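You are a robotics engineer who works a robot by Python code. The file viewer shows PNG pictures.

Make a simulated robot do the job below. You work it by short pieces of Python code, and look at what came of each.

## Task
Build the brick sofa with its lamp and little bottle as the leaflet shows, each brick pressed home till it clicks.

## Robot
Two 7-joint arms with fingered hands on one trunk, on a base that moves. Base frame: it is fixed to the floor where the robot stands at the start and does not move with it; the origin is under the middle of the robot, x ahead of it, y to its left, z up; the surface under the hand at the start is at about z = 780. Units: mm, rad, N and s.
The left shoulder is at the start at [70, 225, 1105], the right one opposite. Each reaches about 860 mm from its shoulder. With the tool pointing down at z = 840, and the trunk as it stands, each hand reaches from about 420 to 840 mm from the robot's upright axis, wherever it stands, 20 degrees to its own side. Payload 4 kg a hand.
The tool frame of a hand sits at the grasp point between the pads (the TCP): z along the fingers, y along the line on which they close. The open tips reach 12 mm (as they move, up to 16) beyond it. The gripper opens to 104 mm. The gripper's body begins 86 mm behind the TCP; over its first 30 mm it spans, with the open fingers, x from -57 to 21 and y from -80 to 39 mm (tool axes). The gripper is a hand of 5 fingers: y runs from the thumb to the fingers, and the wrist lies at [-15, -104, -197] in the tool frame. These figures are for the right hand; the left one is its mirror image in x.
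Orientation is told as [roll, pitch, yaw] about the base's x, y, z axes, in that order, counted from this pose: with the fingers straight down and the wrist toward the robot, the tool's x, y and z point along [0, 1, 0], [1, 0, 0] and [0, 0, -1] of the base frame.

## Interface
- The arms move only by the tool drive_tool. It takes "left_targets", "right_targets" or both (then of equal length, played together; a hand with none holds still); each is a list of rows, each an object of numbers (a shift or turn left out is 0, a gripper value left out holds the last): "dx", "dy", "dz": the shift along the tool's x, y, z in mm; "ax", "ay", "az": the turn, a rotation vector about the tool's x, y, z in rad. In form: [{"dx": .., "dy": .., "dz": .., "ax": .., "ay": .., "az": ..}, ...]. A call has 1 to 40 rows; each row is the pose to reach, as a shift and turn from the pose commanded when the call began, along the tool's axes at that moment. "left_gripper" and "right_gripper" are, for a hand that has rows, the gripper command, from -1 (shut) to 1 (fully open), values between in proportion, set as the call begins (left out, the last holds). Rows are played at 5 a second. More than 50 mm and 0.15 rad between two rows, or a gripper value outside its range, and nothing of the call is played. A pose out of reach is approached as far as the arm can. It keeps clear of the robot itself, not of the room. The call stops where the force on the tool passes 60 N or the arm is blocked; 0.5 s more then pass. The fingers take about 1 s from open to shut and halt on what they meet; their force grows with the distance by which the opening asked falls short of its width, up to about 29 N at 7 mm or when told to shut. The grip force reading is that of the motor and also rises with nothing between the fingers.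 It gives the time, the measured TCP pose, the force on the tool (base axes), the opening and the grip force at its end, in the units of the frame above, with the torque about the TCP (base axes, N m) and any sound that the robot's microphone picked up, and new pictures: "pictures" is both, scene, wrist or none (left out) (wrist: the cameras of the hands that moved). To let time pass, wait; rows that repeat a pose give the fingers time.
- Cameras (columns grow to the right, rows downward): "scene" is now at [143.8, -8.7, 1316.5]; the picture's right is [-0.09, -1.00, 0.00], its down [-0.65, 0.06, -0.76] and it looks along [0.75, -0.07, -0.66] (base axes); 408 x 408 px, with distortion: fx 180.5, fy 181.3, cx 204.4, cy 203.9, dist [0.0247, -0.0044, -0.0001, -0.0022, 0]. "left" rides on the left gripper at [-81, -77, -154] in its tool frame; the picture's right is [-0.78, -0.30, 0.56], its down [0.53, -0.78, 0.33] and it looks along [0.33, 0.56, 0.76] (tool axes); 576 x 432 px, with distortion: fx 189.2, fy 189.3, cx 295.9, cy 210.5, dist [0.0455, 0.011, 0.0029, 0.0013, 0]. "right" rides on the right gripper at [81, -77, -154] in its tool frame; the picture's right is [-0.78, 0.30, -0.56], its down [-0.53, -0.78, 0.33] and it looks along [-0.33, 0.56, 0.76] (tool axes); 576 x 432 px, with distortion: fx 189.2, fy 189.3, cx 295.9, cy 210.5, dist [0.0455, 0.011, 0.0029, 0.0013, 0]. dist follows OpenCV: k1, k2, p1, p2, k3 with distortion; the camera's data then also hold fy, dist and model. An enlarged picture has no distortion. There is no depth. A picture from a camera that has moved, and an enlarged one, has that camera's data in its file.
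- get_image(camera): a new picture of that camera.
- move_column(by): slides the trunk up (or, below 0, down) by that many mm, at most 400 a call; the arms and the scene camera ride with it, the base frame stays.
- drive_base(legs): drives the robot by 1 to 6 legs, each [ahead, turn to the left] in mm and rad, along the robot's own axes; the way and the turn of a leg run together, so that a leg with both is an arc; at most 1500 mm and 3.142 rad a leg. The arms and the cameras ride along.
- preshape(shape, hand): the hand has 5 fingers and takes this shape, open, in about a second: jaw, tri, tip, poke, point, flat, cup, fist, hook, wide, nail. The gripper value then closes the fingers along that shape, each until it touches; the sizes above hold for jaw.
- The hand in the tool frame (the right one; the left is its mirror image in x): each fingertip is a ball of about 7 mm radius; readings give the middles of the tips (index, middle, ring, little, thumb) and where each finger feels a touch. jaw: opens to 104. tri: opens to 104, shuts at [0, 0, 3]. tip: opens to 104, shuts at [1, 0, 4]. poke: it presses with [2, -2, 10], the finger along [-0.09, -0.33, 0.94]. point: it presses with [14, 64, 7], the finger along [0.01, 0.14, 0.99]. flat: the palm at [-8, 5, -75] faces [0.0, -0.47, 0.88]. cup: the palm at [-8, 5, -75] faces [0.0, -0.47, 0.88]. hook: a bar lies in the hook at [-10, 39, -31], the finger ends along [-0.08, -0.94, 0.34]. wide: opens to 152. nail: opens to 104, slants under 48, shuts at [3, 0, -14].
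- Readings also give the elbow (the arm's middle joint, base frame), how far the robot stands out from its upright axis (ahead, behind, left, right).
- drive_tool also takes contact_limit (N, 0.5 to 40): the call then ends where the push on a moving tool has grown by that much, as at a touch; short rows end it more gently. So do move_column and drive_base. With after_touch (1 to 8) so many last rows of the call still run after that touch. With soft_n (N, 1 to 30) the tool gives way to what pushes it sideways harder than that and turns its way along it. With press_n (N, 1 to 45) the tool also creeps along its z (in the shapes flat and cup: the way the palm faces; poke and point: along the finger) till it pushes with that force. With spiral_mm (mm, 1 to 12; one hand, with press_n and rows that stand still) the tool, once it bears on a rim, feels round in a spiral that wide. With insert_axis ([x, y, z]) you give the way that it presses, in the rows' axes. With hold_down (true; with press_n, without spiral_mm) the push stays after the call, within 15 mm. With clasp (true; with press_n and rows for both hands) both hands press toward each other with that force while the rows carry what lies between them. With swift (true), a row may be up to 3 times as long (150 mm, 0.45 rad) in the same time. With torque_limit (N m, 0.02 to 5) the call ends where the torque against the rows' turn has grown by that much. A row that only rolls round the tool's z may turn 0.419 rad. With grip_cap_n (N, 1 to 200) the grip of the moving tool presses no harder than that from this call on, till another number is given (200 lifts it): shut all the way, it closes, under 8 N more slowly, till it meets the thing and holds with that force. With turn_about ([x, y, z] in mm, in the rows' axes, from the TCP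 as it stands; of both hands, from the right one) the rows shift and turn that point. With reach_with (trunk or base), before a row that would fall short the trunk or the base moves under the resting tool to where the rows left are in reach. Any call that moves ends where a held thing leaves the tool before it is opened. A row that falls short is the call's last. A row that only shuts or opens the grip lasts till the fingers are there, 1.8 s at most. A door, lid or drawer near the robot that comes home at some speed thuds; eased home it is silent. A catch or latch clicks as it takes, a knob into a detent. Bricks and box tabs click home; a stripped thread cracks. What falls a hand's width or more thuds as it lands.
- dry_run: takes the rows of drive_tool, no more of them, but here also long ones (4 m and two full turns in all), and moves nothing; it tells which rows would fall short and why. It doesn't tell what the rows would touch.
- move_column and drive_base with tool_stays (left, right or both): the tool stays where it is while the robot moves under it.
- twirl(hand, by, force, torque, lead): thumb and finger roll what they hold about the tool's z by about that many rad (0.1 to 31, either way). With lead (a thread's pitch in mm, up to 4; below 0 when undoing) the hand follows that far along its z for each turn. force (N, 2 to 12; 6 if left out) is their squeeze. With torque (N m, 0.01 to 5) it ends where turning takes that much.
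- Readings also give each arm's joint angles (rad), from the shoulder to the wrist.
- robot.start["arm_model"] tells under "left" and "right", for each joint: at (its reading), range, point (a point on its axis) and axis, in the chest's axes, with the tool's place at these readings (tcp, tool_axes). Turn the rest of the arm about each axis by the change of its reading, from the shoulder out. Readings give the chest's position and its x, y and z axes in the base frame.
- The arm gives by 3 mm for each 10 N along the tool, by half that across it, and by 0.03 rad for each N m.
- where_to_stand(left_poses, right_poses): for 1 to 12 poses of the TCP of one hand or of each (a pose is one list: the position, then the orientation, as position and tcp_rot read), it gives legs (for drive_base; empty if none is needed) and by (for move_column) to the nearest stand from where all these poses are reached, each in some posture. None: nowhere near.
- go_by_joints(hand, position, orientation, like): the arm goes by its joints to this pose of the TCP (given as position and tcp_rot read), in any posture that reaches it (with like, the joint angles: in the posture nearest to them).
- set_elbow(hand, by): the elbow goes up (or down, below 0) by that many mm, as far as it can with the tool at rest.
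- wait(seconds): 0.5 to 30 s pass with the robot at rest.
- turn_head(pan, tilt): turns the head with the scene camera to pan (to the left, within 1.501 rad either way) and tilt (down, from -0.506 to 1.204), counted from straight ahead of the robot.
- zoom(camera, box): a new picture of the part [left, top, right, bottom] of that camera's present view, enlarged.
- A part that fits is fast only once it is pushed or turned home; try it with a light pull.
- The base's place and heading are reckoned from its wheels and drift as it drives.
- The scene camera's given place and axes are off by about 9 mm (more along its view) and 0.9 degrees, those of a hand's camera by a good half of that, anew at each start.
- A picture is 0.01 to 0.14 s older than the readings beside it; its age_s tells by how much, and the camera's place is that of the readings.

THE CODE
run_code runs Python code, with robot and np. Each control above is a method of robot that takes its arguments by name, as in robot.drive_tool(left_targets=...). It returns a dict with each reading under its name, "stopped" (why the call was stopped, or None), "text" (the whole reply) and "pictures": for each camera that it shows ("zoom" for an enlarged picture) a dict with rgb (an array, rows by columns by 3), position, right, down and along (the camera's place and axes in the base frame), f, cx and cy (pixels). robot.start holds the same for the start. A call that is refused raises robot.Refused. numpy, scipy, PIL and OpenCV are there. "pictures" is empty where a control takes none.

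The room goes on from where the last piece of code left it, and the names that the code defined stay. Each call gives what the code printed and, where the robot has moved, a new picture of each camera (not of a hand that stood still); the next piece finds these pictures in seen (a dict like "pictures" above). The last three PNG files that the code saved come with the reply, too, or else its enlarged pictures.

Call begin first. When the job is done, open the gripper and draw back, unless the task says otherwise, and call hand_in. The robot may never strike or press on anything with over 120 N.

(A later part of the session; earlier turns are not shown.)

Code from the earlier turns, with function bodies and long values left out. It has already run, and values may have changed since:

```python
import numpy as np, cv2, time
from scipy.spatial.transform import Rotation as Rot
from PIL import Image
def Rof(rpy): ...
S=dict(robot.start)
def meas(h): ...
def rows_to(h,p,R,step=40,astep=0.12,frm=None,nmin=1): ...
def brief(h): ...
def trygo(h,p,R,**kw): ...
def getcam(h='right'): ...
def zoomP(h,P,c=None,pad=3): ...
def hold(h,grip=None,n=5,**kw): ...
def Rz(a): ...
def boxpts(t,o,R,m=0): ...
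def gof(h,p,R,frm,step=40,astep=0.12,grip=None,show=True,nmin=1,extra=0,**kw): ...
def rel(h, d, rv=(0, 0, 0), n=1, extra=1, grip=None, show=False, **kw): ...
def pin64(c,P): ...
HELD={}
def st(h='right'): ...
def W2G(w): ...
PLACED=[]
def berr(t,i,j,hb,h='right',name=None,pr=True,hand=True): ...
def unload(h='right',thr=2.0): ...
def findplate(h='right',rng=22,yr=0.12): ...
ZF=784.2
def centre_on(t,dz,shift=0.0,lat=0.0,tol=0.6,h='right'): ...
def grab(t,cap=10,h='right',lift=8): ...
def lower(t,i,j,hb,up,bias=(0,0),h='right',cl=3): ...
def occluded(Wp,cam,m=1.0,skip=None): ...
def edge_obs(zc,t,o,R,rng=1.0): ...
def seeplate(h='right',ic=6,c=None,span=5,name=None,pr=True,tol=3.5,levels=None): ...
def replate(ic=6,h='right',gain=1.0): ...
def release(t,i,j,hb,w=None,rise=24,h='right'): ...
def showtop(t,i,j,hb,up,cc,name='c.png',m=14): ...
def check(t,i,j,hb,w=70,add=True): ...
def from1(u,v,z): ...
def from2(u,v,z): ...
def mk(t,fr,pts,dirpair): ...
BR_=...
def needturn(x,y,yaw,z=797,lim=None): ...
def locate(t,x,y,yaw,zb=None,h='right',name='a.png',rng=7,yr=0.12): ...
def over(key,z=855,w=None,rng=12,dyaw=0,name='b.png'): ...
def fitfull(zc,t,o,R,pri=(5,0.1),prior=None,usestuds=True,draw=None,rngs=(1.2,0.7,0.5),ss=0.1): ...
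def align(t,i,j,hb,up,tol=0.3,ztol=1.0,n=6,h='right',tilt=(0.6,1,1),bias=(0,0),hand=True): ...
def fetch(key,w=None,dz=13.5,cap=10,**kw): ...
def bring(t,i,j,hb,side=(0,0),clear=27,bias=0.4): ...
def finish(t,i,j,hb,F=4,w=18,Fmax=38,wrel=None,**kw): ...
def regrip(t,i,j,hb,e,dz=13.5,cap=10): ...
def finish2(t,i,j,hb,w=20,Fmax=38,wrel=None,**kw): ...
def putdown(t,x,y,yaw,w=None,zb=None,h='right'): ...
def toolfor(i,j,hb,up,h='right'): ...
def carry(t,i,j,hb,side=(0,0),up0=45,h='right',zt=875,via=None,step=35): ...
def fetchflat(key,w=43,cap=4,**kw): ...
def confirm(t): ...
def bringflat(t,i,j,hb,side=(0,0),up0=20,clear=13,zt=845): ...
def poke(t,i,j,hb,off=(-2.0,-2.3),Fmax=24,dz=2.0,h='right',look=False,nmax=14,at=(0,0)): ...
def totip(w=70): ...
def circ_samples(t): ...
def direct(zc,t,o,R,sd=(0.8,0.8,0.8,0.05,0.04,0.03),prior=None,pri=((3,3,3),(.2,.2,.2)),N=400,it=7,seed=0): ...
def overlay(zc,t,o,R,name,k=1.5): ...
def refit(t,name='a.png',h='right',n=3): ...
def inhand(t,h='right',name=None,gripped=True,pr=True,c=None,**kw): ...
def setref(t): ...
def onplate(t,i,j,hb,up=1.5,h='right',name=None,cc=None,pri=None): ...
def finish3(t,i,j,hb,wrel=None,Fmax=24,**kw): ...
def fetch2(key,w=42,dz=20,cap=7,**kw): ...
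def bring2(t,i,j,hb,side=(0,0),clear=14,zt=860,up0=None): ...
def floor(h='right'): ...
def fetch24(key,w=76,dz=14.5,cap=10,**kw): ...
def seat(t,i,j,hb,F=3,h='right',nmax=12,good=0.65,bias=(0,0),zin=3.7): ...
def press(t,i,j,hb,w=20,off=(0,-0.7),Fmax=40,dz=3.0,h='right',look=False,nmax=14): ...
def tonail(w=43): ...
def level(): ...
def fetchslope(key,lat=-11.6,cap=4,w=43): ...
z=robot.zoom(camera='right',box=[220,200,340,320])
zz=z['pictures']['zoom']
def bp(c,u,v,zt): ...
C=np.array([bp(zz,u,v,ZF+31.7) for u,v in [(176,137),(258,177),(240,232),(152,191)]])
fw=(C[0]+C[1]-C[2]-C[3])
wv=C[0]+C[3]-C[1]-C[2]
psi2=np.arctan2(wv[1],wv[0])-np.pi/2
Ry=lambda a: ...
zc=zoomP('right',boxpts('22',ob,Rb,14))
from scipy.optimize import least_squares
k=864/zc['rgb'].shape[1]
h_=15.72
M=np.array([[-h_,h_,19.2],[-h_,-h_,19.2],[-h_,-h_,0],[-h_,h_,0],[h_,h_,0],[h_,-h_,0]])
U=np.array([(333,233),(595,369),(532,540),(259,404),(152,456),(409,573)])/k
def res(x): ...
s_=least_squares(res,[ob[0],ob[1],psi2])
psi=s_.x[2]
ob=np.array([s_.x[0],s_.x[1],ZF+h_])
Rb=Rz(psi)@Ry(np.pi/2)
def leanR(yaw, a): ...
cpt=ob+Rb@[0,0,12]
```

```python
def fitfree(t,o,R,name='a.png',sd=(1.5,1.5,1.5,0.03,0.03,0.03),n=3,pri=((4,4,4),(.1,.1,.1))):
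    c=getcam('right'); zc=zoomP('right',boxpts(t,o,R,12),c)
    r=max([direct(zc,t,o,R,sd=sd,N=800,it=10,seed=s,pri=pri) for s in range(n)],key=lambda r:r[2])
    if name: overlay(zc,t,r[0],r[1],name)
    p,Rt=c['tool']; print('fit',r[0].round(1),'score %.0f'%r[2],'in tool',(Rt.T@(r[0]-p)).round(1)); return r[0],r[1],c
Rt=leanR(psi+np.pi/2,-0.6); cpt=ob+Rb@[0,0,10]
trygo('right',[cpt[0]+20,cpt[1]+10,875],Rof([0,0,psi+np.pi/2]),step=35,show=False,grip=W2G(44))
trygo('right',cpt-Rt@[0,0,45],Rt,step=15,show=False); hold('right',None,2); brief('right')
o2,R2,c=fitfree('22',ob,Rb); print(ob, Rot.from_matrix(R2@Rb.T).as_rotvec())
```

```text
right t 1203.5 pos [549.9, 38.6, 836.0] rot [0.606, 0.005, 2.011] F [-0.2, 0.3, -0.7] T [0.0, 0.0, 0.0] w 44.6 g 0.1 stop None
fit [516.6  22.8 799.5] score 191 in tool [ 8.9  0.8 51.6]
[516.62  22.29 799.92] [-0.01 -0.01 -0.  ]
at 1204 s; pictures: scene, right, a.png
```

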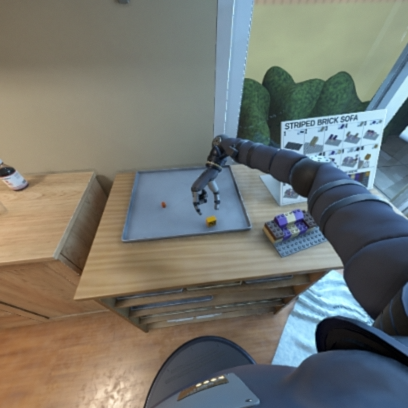

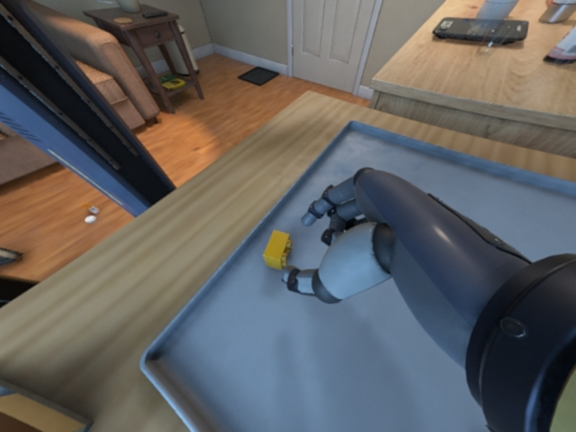

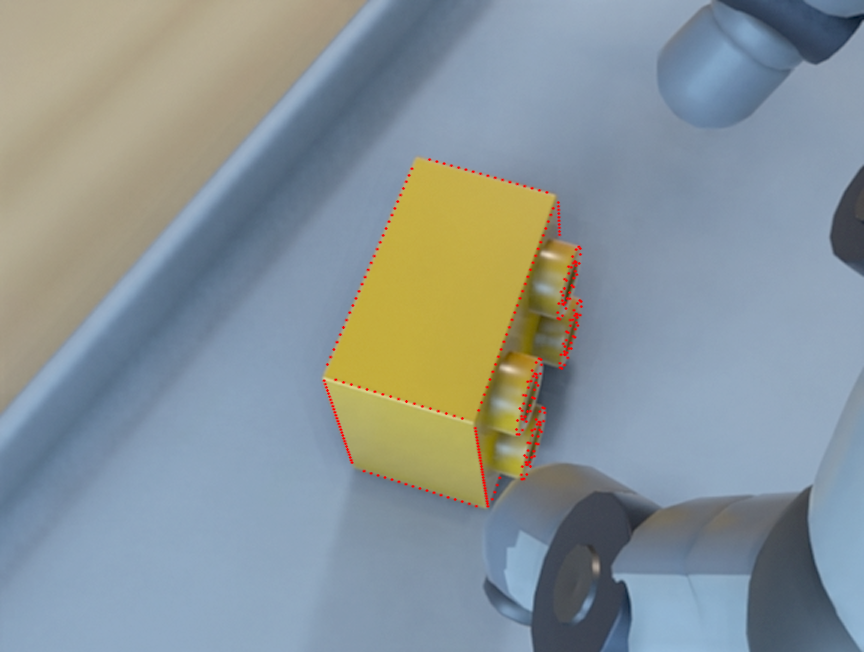

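```python
ob=np.r_[o2[:2],ZF+h_]; cpt=ob+Rb@[0,0,10]+[0,0,1.0]
gof('right',cpt-Rt@[0,0,3.5],Rt,c['tool'],step=6,extra=2,contact_limit=2)
for k in range(3):
    o2,R2,c=fitfree('22',ob,Rb,n=2); cp=o2+R2@[0,0,10]+[0,0,1]; p,Rm=c['tool']; d=Rm.T@(cp-p)-[0,0,3.5]; print('off in tool',d)
    if abs(d[0])<0.8 and abs(d[1])<0.8 and abs(d[2])<1.2: break
    rel('right',Rm@d,extra=2)
st()
```

```text
right t 1205.7 pos [526.5, 27.5, 802.9] rot [0.602, -0.003, 2.009] F [0.9, 0.5, -0.4] T [-0.02, 0.0, 0.0] w 44.6 g 0.1 stop None
fit [516.8  21.4 799.9] score 179 in tool [ 6.9 -0.5  9. ]
off in tool [-0.74 -0.37 -1.02]
t 1205.7 z 802.9 F [0.9, 0.5, -0.4] T [-0.02, 0.0, 0.0] w 44.6 g 0.1 tips [[0.0, 29.0, 4.0], [-8.9, -3.7, -47.6], [0.1, -31.1, 2.7]]
at 1206 s; pictures: scene, right, a.png
```

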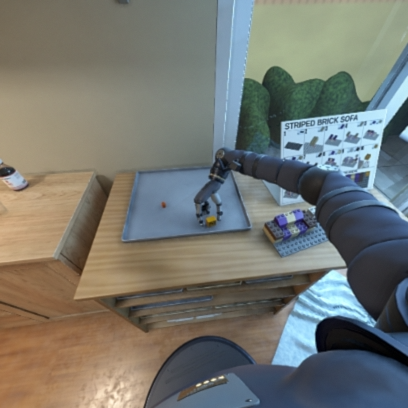

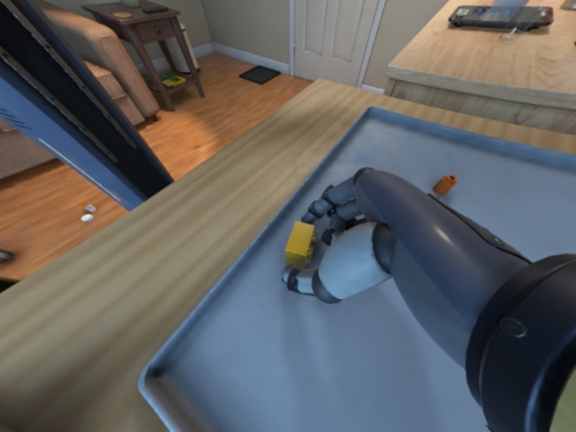

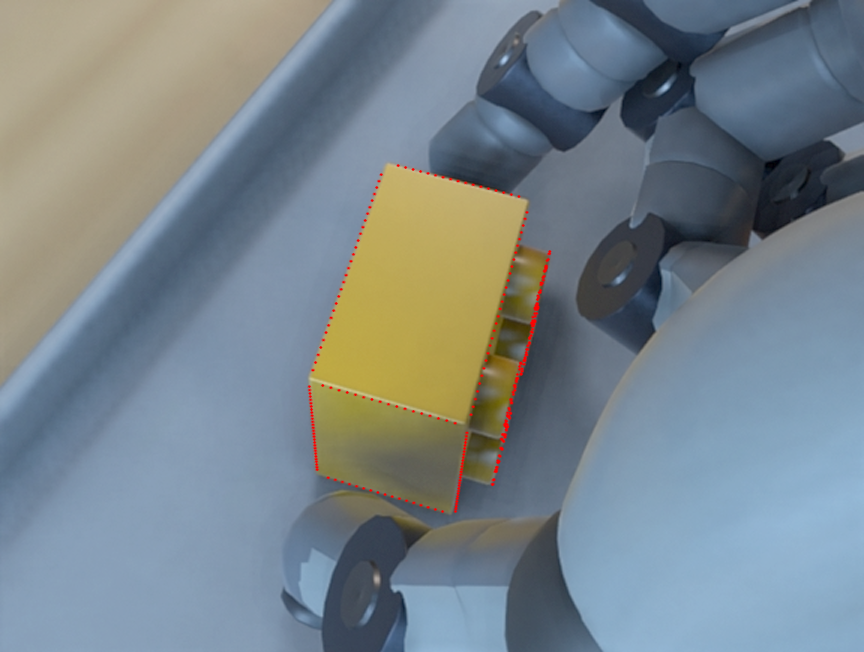

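```python
hold('right',-1,4,grip_cap_n=5); st()
o2,R2,c=fitfree('22',o2,R2,n=2); p,Rm=c['tool']; oT,RT=Rm.T@(o2-p),Rm.T@R2
def heldfit(t,**kw):
    global oT,RT
    p,Rm=getcam('right')['tool']; o,R,c=fitfree(t,p+Rm@oT,Rm@RT,n=2,**kw); p,Rm=c['tool']; dR=Rot.from_matrix(Rm.T@R@RT.T).as_rotvec(); print('  turned in hand',(dR*1000).round(0)); oT,RT=Rm.T@(o-p),Rm.T@R; return o,R,c
rel('right',[0,0,10],n=3,extra=3); st(); o2,R2,c=heldfit('22')
hold('right',None,8); st(); o2,R2,c=heldfit('22')
```

```text
t 1207.5 z 803.0 F [0.2, -0.5, -0.1] T [0.04, 0.01, 0.0] w 27.2 g 5.2 tips [[-0.4, 20.2, 4.1], [-8.8, -4.4, -55.2], [0.9, -21.2, 2.7]] 
fit [517.2  21.  799.6] score 155 in tool [ 6.7 -1.1  9.3]
t 1208.8 z 812.9 F [-0.1, 0.4, -0.1] T [0.01, 0.04, 0.04] w 27.2 g 4.2 tips [[-0.4, 20.2, 4.1], [-9.2, -2.5, -56.5], [0.9, -21.2, 2.7]] 
fit [518.1  22.3 808.3] score 157 in tool [ 6.3  0.3 10.1]
  turned in hand [-42.   2. -19.]
t 1210.5 z 812.7 F [0.0, 0.4, -0.3] T [0.01, 0.02, 0.0] w 27.2 g 4.6 tips [[-0.4, 20.2, 4.1], [-9.2, -2.5, -56.5], [0.9, -21.2, 2.7]] 
fit [518.4  21.8 808.5] score 156 in tool [ 6.4 -0.3  9.8]
  turned in hand [20. -1. 12.]
at 1211 s; pictures: scene, right, a.png
```

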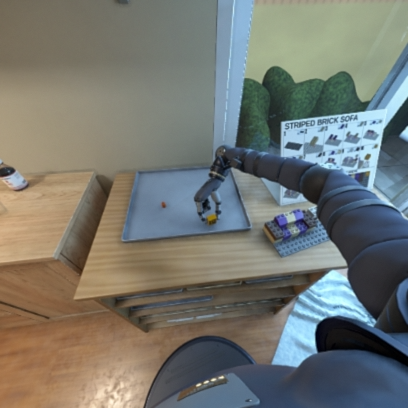

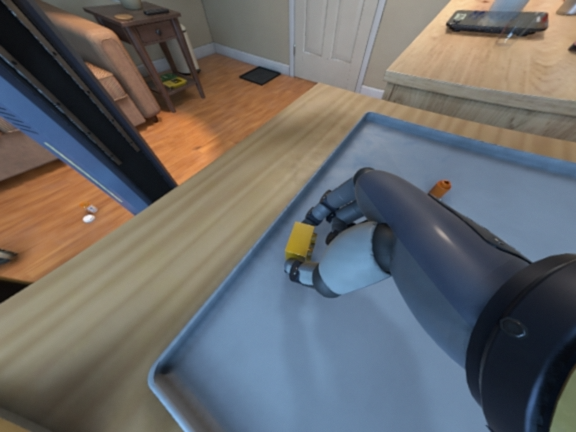

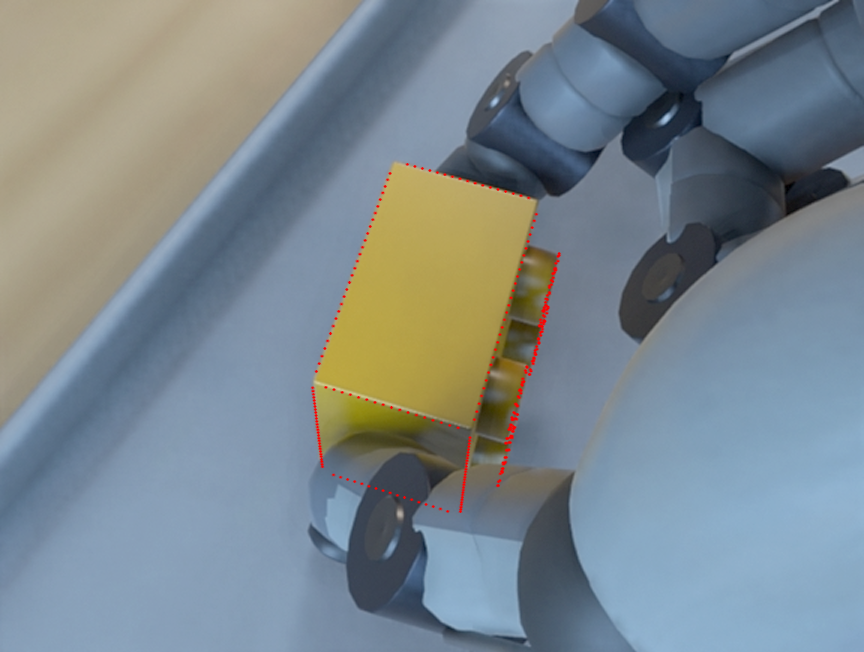

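```python
def chk():
    assert not S['stopped'],S['stopped']; assert S['right_opening']>20 if 'right_opening' in S else True
print([k for k in S if k.startswith('right')])
rel('right',[0,0,14],n=3,extra=0); print(S['stopped'])
trygo('right',[610,60,826],leanR(1.4,0.0),step=12,astep=0.07,show=False); st(); o2,R2,c=heldfit('22')
trygo('right',[620,60,822],leanR(1.0,0.8),step=12,astep=0.07,show=False); hold('right',None,2); st(); o2,R2,c=heldfit('22'); print(R2.round(3), S['right_elbow'], S['right_joint angles'])
```

```text
['right_position', 'right_tcp_rot', 'right_contact_force', 'right_torque', 'right_width', 'right_grip_force', 'right_shape', 'right_fingertips', 'right_joint angles', 'right_elbow', "right joints allow a turn about the tool's z of", 'right hand out of reach, approached as far as the arm can', 'right_mean force', 'right_touch']
None
t 1214.5 z 826.7 F [-0.3, -0.5, -0.6] T [-0.02, 0.02, -0.01] w 26.9 g 5.3 tips [[-0.4, 20.2, 4.1], [-9.2, -2.5, -56.5], [0.9, -21.2, 2.7]] 
fit [604.9  60.6 816.1] score 164 in tool [ 6.2 -0.6 10.3]
  turned in hand [38. -4. 19.]
t 1218.2 z 821.2 F [-0.8, -0.4, 0.1] T [-0.03, -0.03, 0.0] w 27.0 g 4.7 tips [[-0.4, 20.2, 4.1], [-9.2, -2.5, -56.5], [0.9, -21.2, 2.7]] 
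fit [621.8  56.5 806.8] score 171 in tool [ 9.2 -1.  11.8]
  turned in hand [  8.  89. -12.]
[[ 0.81  0.55  0.22]
 [-0.54  0.84 -0.12]
 [-0.25 -0.02  0.97]] [466.7, -256.4, 1053.5] [1.299, 0.702, -1.733, 1.909, 0.246, -1.326, 0.654]
at 1218 s; pictures: scene, right, a.png
```

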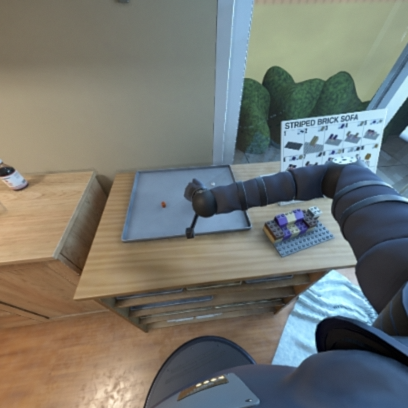

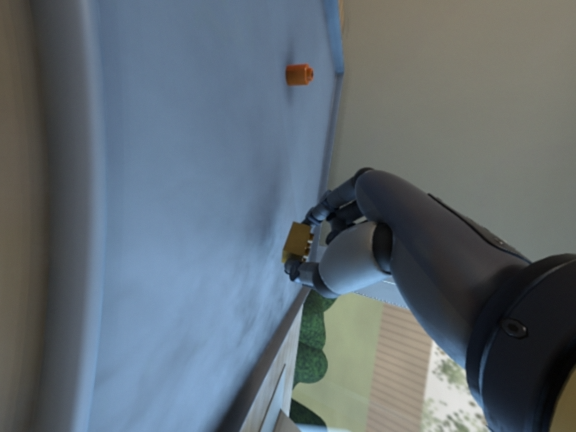

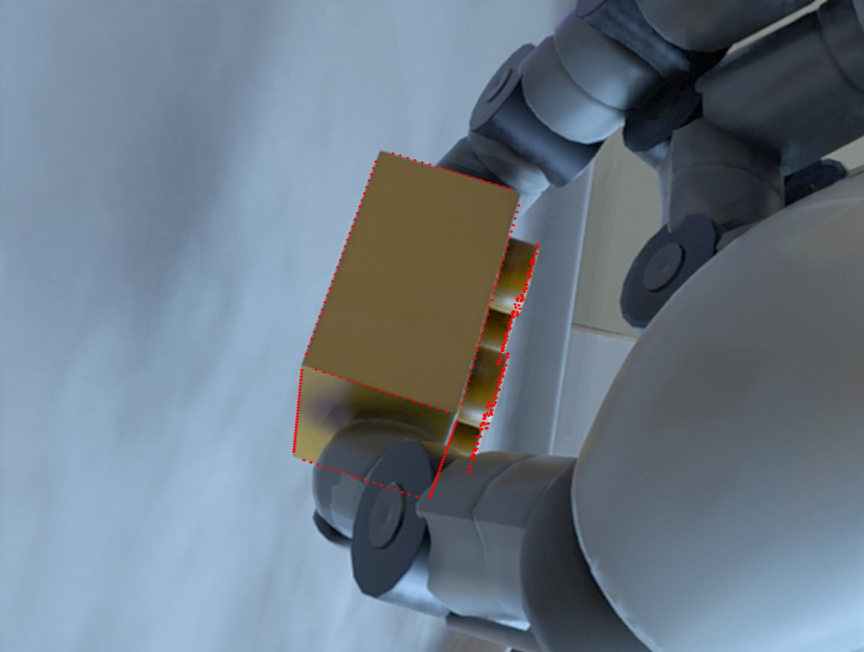

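```python
rel('right',[0,0,-15],n=3,extra=0); rel('right',[0,0,-6],n=4,extra=0,contact_limit=1.5); st()
hold('right',W2G(44),3); st()
rel('right',meas('right')[1]@[0,0,-25]+[0,0,20],n=3,extra=0)
p,_=meas('right'); trygo('right',[p[0],p[1],875],Rof([0,0,1.0]),step=25,show=False)
BR_['Y22']=['22',620,58,1.0]; over('Y22',w=42)
```

```text
t 1220.6 z 803.3 F [-0.8, 0.0, 1.1] T [-0.02, 0.04, 0.02] w 26.4 g 5.0 tips [[0.8, 20.4, 3.3], [-9.2, -2.5, -56.5], [0.9, -21.2, 2.7]] stopped in row 4 (right hand): the force on the tool changed by as much as was asked; the commanded pose now lies on the row's line, as far along as the tool got
t 1222.5 z 803.1 F [-0.8, -1.2, -0.4] T [-0.02, 0.0, 0.0] w 43.6 g 0.1 tips [[-0.1, 30.6, 4.2], [-9.2, -3.9, -46.7], [-0.7, -29.9, 3.4]] 
located [622.43  55.86 784.2 ] yaw 0.961 n 4 minsc 1.28 rms 0.03
  shift from the map [ 2.43 -2.14] -0.039 q [1.318, 0.906, -1.454, 1.703, 1.251, -0.878, 0.265]
at 1227 s; pictures: scene, right, b.png
```

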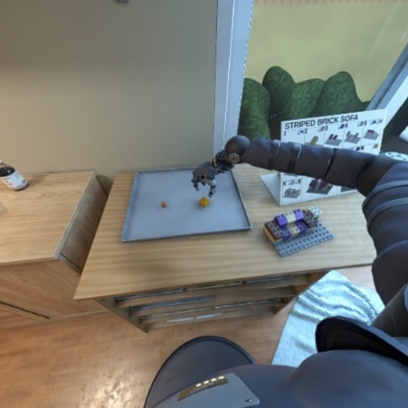

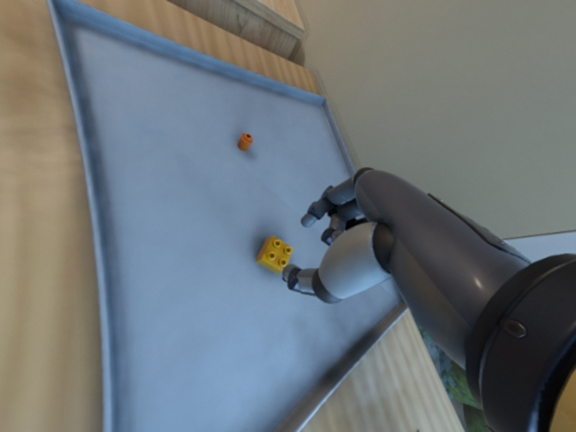

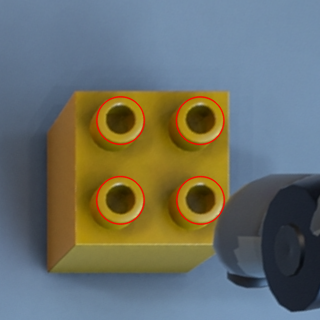

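```python
fetch2('Y22',w=42,dz=14.5,cap=7); print(HELD['o'])
def held_ok(t,tol=1.2,wmin=20,name=None):
    assert not S['stopped'],S['stopped']; assert S['right_width']>wmin,'lost'
    z0=HELD['o'].copy(); inhand(t,name=name); d=np.linalg.norm(HELD['o']-z0); assert d<tol,('crept',d)
rel('right',[0,0,12],n=3,extra=2); held_ok('22')
p,_=meas('right'); trygo('right',[580,20,p[2]],Rof([0,0,0.45]),step=10,astep=0.06,show=False); hold('right',None,2); st(); held_ok('22',name='a.png')
```

```text
located [622.52  55.78 784.2 ] yaw 0.962 n 4 minsc 1.28 rms 0.04
  shift from the map [ 0.09 -0.08] 0.002 q [1.311, 0.911, -1.443, 1.716, 1.215, -0.897, 0.319]
located [622.5   55.75 784.2 ] yaw 0.961 n 4 minsc 1.28 rms 0.03
located [622.5   56.01 784.2 ] yaw 0.961 n 4 minsc 1.21 rms 0.04
located [622.7   55.43 784.2 ] yaw 0.961 n 4 minsc 1.17 rms 0.09
located [622.77  55.67 784.2 ] yaw 0.961 n 4 minsc 1.20 rms 0.06
right t 1234.2 pos [624.7, 56.9, 798.4] rot [0.0, -0.007, 0.96] F [-0.4, -0.3, -0.5] T [0.01, 0.01, -0.01] w 42.5 g 0.1 stop None
in hand [ -0.62   0.96 -15.38] mrad [7.5 9.4 0.6] score 198 zbot 782.9
in hand [ -0.96  -0.39 -15.33] mrad [10.8 12.5  1.6] score 197 zbot 783.8
in hand [  0.24  -0.53 -14.15] mrad [11.7 14.9  0.9] score 203 zbot 783.1
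t 1237.3 z 797.3 F [-0.1, -0.5, -0.5] T [0.0, -0.01, 0.01] w 24.6 g 6.5 tips [[0.1, 18.4, 3.9], [-7.9, -2.8, -53.1], [0.2, -23.0, 3.3]] 
in hand [ -1.26  -0.55 -13.9 ] mrad [12.2 -1.1 -1.2] score 171 zbot 783.3
t 1238.3 z 802.9 F [-0.1, 0.9, 0.0] T [0.02, 0.0, -0.02] w 24.6 g 7.4 tips [[0.1, 18.4, 3.9], [-7.9, -2.1, -59.0], [0.2, -23.0, 3.3]] 
in hand [ -1.51  -0.69 -13.79] mrad [ 7.5 -2.3  5.6] score 175 zbot 788.9
in hand [ -1.4   -0.71 -13.93] mrad [ 9.9 -4.5  8.2] score 178 zbot 788.8
[-0.71 -1.4  13.93]
in hand [ -1.31  -0.87 -14.05] mrad [ 5.1 -5.9  7.6] score 179 zbot 801.6
t 1243.4 z 815.8 F [0.0, 0.5, 0.4] T [0.05, 0.01, 0.0] w 24.6 g 7.6 tips [[0.1, 18.4, 3.9], [-7.9, -2.1, -59.0], [0.2, -23.0, 3.3]] 
in hand [ -1.09  -0.98 -14.4 ] mrad [ 19.9 -11.    6.4] score 177 zbot 801.7
at 1243 s; pictures: scene, right, b.png, a.png
```

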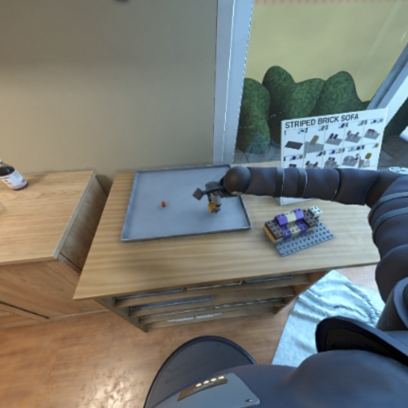

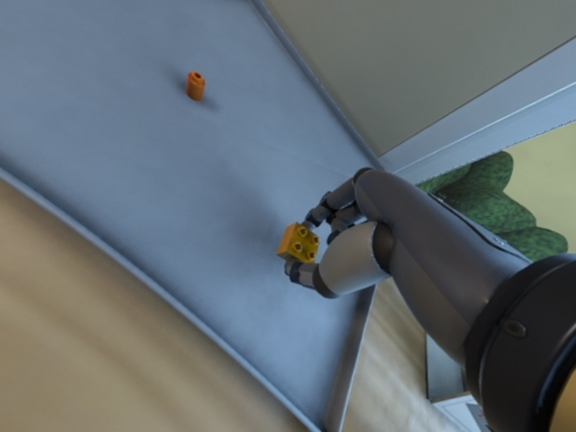

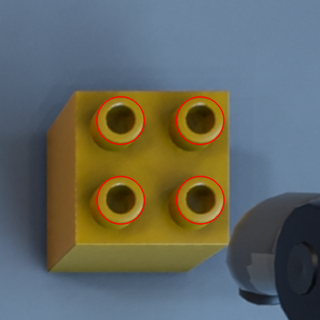

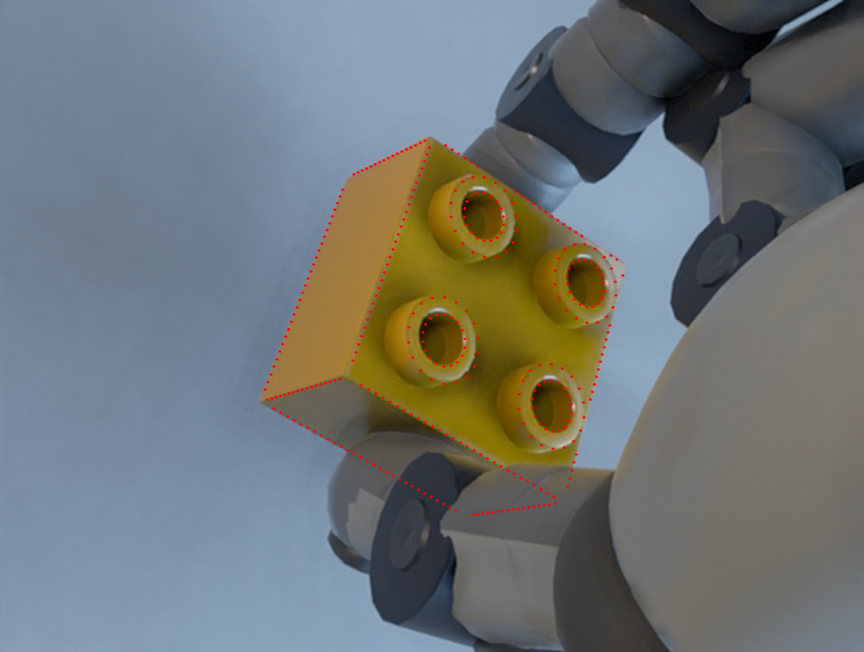

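```python
t,i,j,hb='22',11.5,5.5,38.4
trygo('right',[560,-30,840],Rof([0,0,0.42]),step=10,show=False); held_ok(t)
trygo('right',[545,-130,878],Rof([0,0,0.4]),step=12,show=False); held_ok(t)
carry(t,i,j,hb,(0,0),up0=26,zt=878,step=13); assert S['right_width']>20; setref(t)
align(t,i,j,hb,14,tol=0.9,ztol=1.5,hand=True,tilt=(0.8,0.8,1),n=3)
lower(t,i,j,hb,7.5,cl=2)
e,rv,cc=align(t,i,j,hb,5.6,tol=0.5,n=3,tilt=(0.6,0.6,0.8)); st()
e,rv,cc=berr(t,i,j,hb,name='b.png')
```

```text
in hand [ -0.91  -1.06 -14.56] mrad [ 19.6 -14.4   8.7] score 182 zbot 824.9
in hand [ -1.75  -0.98 -13.31] mrad [-2.3 12.9 13.5] score 183 zbot 865.4
Traceback (most recent call last):
  File "code152", line 3, in <module>
    trygo('right',[545,-130,878],Rof([0,0,0.4]),step=12,show=False); held_ok(t)
                                                                     ~~~~~~~^^^
  File "code151", line 4, in held_ok
    z0=HELD['o'].copy(); inhand(t,name=name); d=np.linalg.norm(HELD['o']-z0); assert d<tol,('crept',d)
                                                                                     ^^^^^
AssertionError: ('crept', np.float64(1.5070659830879451))
at 1247 s; pictures: scene, right, 3656_zoom.png, 3660_zoom.png
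```

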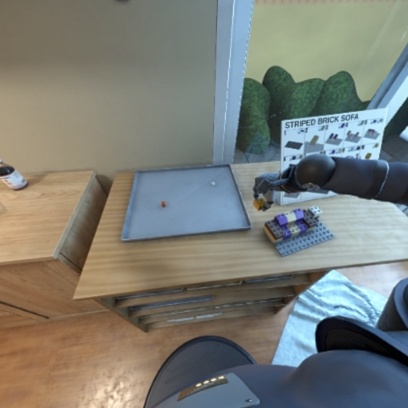

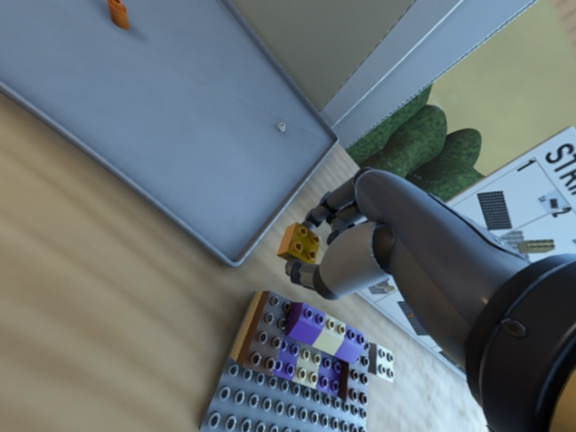

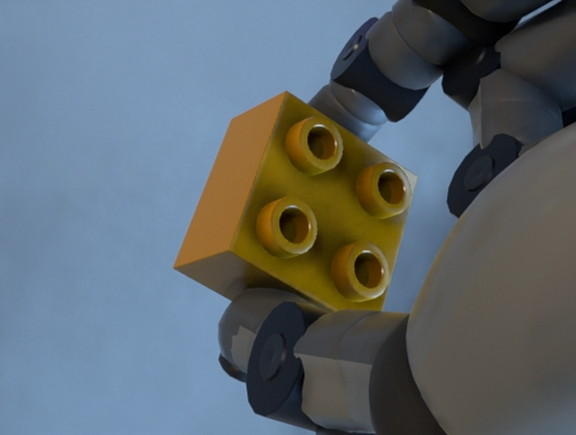

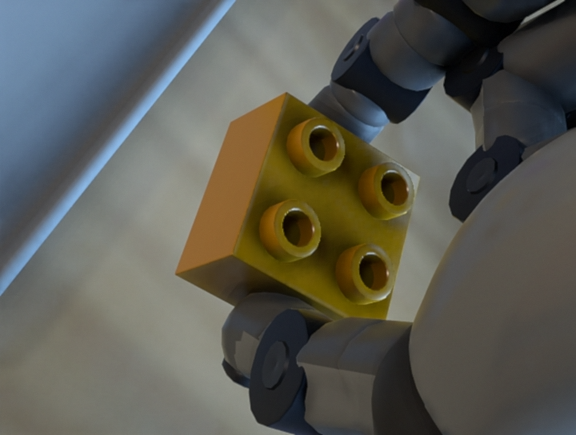

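```python
hold('right',None,2); inhand(t)
carry(t,i,j,hb,(0,0),up0=26,zt=878,step=13); assert S['right_width']>20; setref(t)
align(t,i,j,hb,14,tol=0.9,ztol=1.5,hand=True,tilt=(0.8,0.8,1),n=3)
lower(t,i,j,hb,7.5,cl=2)
e,rv,cc=align(t,i,j,hb,5.6,tol=0.5,n=3,tilt=(0.6,0.6,0.8)); st()
e,rv,cc=berr(t,i,j,hb,name='b.png')
```

```text
in hand [ -1.37  -1.17 -13.85] mrad [16.6  7.  19.4] score 182 zbot 864.7
plate now 502.4 -272.6 yaw 0.3982 (dz 0.2, n 29)
t 1252.8 z 866.7 F [0.0, 0.6, -0.5] T [0.0, -0.04, 0.01] w 24.6 g 7.4 tips [[-0.2, 18.6, 4.9], [-7.9, -2.1, -59.0], [1.0, -22.7, 3.8]] 
refit [ -1.16  -0.29 -13.68] mrad [ 3.3 24.7  6.7] score 185.4
refit [ -1.16  -0.3  -13.69] mrad [ 3.1 24.7  6.7] score 185.4
  brick-target (fwd,left,up) [ 1.61  0.39 28.33] mrad [-12.9  13.2 -11.3] | tool [ 575.52 -336.37  866.71]
  brick-target (fwd,left,up) [ 0.47 -0.72 12.3 ] mrad [-0.9  3.5  5.4] | tool [ 574.86 -338.07  850.67]
  brick-target (fwd,left,up) [ 0.45  0.76 14.32] mrad [-0.8  3.4 -3.7] | tool [ 574.28 -336.72  852.69]
  brick-target (fwd,left,up) [ 0.49  0.74 14.28] mrad [-0.8  2.4 -2.8] | tool [ 574.28 -336.72  852.69]
t 1255.3 z 846.0 F [-0.4, 0.7, -0.3] T [0.0, 0.01, 0.03] w 24.6 g 7.2 tips [[-0.2, 18.6, 4.9], [-7.9, -2.1, -59.0], [1.0, -22.7, 3.8]] 
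  brick-target (fwd,left,up) [0.33 1.54 7.64] mrad [ 0.6  4.9 -2.4] | tool [ 573.89 -336.08  846.01]
  brick-target (fwd,left,up) [ 0.03 -0.39  5.16] mrad [26.5  1.9 -0.9] | tool [ 574.26 -338.1   843.79]
  brick-target (fwd,left,up) [-0.18  0.29  4.81] mrad [10.  -3.7 -0.3] | tool [ 573.58 -337.38  843.48]
t 1256.7 z 843.1 F [-0.4, -0.9, 0.1] T [0.05, -0.01, 0.02] w 24.6 g 6.8 tips [[-0.2, 18.6, 4.9], [-7.9, -2.1, -59.0], [1.0, -22.7, 3.8]] 
in hand [ -1.06  -0.14 -13.93] mrad [30.7 23.8  9.9] score 170 zbot 829.1
plate: n 26 med 0.037 tool corr [ 0.8  -0.02  0.42] [ 0.25 -0.74 -0.58]
  brick-target (fwd,left,up) [-0.24  0.29  4.84] mrad [ 9.7 -2.2 -1. ] | tool [ 573.57 -337.38  843.49]
at 1257 s; pictures: scene, right, a.png, b.png
```

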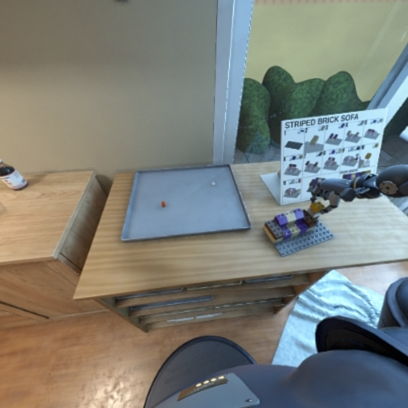

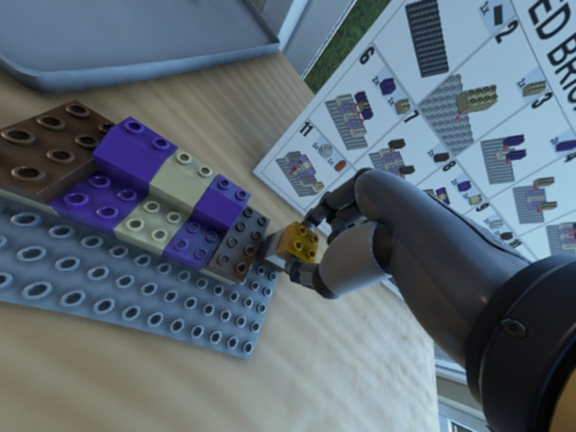

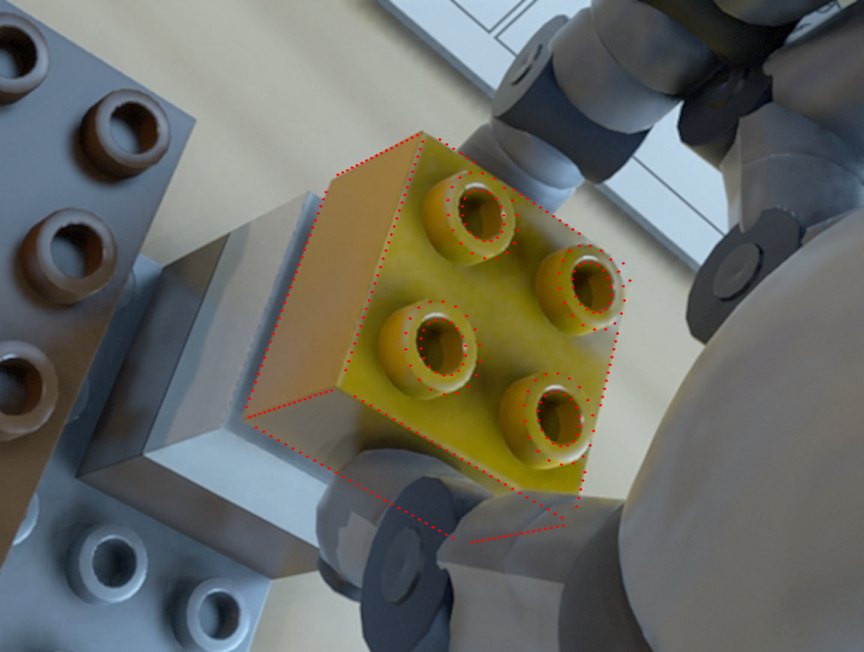

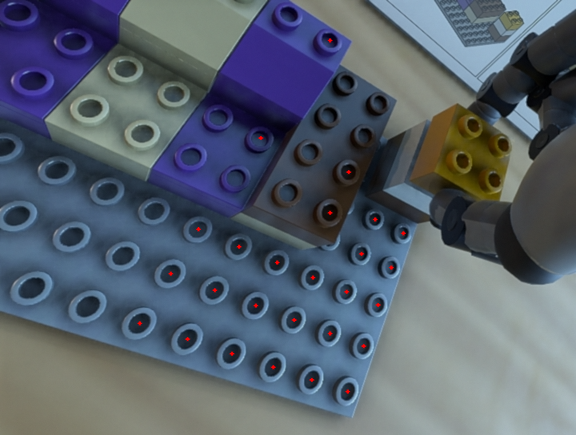

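```python
e,rv,cc=seat(t,i,j,hb,F=2.2); st(); inhand(t,name='a.png')
if e[2]<3.5 and np.abs(e[:2]).max()<0.7:
    ok=finish3(t,i,j,hb,wrel=39,Fmax=20); print(ok,len(PLACED))
```

```text
brick-target (fwd,left,up) [-0.2   0.29  4.82] mrad [10.  -3.5 -0.7] | tool [ 573.57 -337.38  843.49]
  F [ 0.26 -0.09  0.09]   brick-target (fwd,left,up) [-0.03  0.17  3.49] mrad [10.5 -2.5 -0.9] | tool [ 573.8  -337.43  842.16]
  F [ 0.07 -0.14  0.59]   brick-target (fwd,left,up) [ 0.48 -0.06  2.73] mrad [16.  -2.9  9.4] | tool [ 574.24 -337.42  841.37]
  F [0.31 0.17 0.74]   brick-target (fwd,left,up) [ 0.45 -0.11  2.58] mrad [27.7 -4.1  5.7] | tool [ 574.22 -337.74  841.06]
  F [0.2  0.22 1.87]   brick-target (fwd,left,up) [ 0.52 -0.2   2.4 ] mrad [23.  -5.4  4.6] | tool [ 574.34 -337.43  840.88]
  F [ 0.5  -0.14  4.98]   brick-target (fwd,left,up) [ 0.63 -0.28  1.82] mrad [23.1 -7.7  1.2] | tool [ 574.57 -337.21  839.95]
t 1260.3 z 840.1 F [0.2, -1.2, 5.9] T [-0.01, 0.01, 0.0] w 25.1 g 7.3 tips [[0.0, 18.5, 4.3], [-7.9, -2.1, -59.0], [0.4, -23.1, 3.8]] 
in hand [ -1.14  -0.52 -13.39] mrad [41.7 16.3  4.9] score 171 zbot 826.4
t 1263.2 z 840.5 F [-0.8, 0.0, -0.1] T [0.0, 0.02, 0.01] w 40.7 g 0.1 tips [[0.0, 26.3, 4.3], [-8.2, -3.6, -47.4], [-0.4, -28.4, 2.9]] 
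  on plate (fwd,left,up) [ 0.38 -0.22  2.19] mrad [ 5.5 12.   9.1] score 175
  tool err [ 0.57  0.17 -1.28]
  F [0.69 0.97 3.49] T [0.03, 0.01, -0.01] tip [2.0, -0.1, 3.4] 
  F [0.5  1.2  6.79] T [0.07, -0.01, 0.0] tip [2.0, -0.1, 3.4] 
  F [ 1.34 -0.13  7.12] T [0.05, 0.02, 0.0] tip [2.6, -2.5, 1.6] 
  F [ 1.78 -0.83  4.52] T [0.0, 0.03, -0.05] tip [3.5, -8.3, -0.7] 
  F [2.15 0.15 5.73] T [0.01, 0.04, -0.01] tip [4.7, -8.2, -1.2] 
  F [0.97 1.03 8.16] T [0.05, 0.05, 0.02] tip [4.7, -8.2, -1.2] 
  F [ 0.63 -0.19 10.2 ] T [0.01, 0.14, -0.01] tip [3.8, -8.3, -0.2] 
   SOUND: ['heard: click']
  F [ 0.43 -0.46 13.46] T [0.02, 0.13, -0.02] tip [4.0, -7.8, -1.1] 
CLICK
plate now 496.7 -271.7 yaw 0.3587 (dz 0.7, n 29)
  on plate (fwd,left,up) [ 0.12 -0.02 -0.74] mrad [2.7 1.2 6.8] score 170
True 19
at 1280 s; pictures: scene, right, b.png, a.png
```

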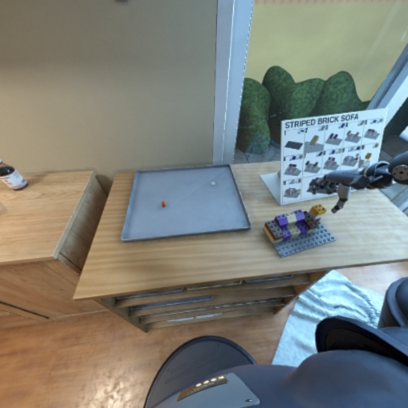

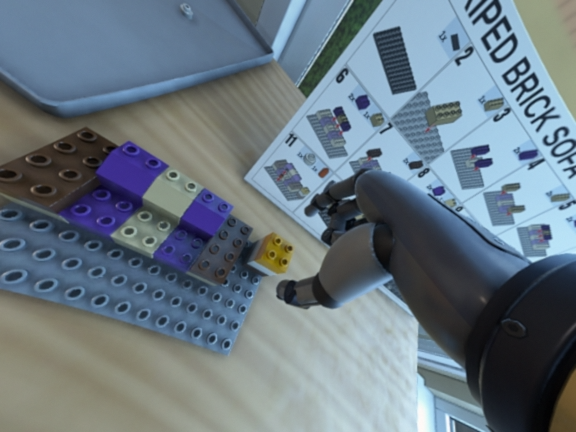

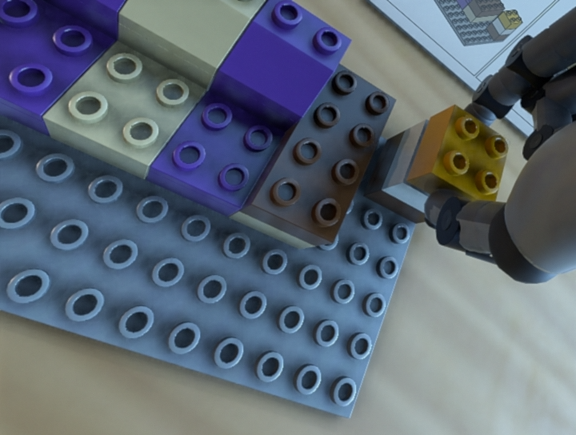

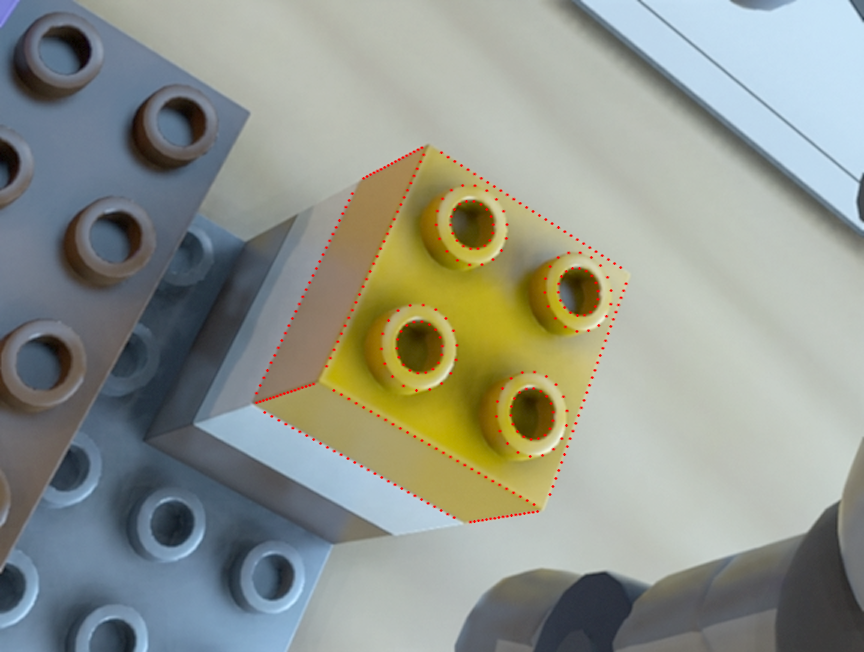

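```python
p,_=meas('right'); rel('right',[0,0,885-p[2]],n=1,extra=0)
trygo('right',[440,-470,880],Rof([0,0,0.1]),step=35,show=False); hold('right',None,2); print(S['right_elbow'])
z=robot.zoom(camera='scene',box=[276,160,376,220]); im=Image.fromarray(z['pictures']['zoom']['rgb']); im.resize((im.width*3,im.height*3),Image.LANCZOS).save('a.png')
z=robot.zoom(camera='scene',box=[320,160,376,216]); im=Image.fromarray(z['pictures']['zoom']['rgb']); im.resize((1000,1000),Image.LANCZOS).save('b.png')
z=robot.zoom(camera='scene',box=[276,165,332,221]); im=Image.fromarray(z['pictures']['zoom']['rgb']); im.resize((1000,1000),Image.LANCZOS).save('c.png')
```

```text
[56.5, -481.2, 1210.9]
at 1283 s; pictures: scene, right, a.png, b.png, c.png
```

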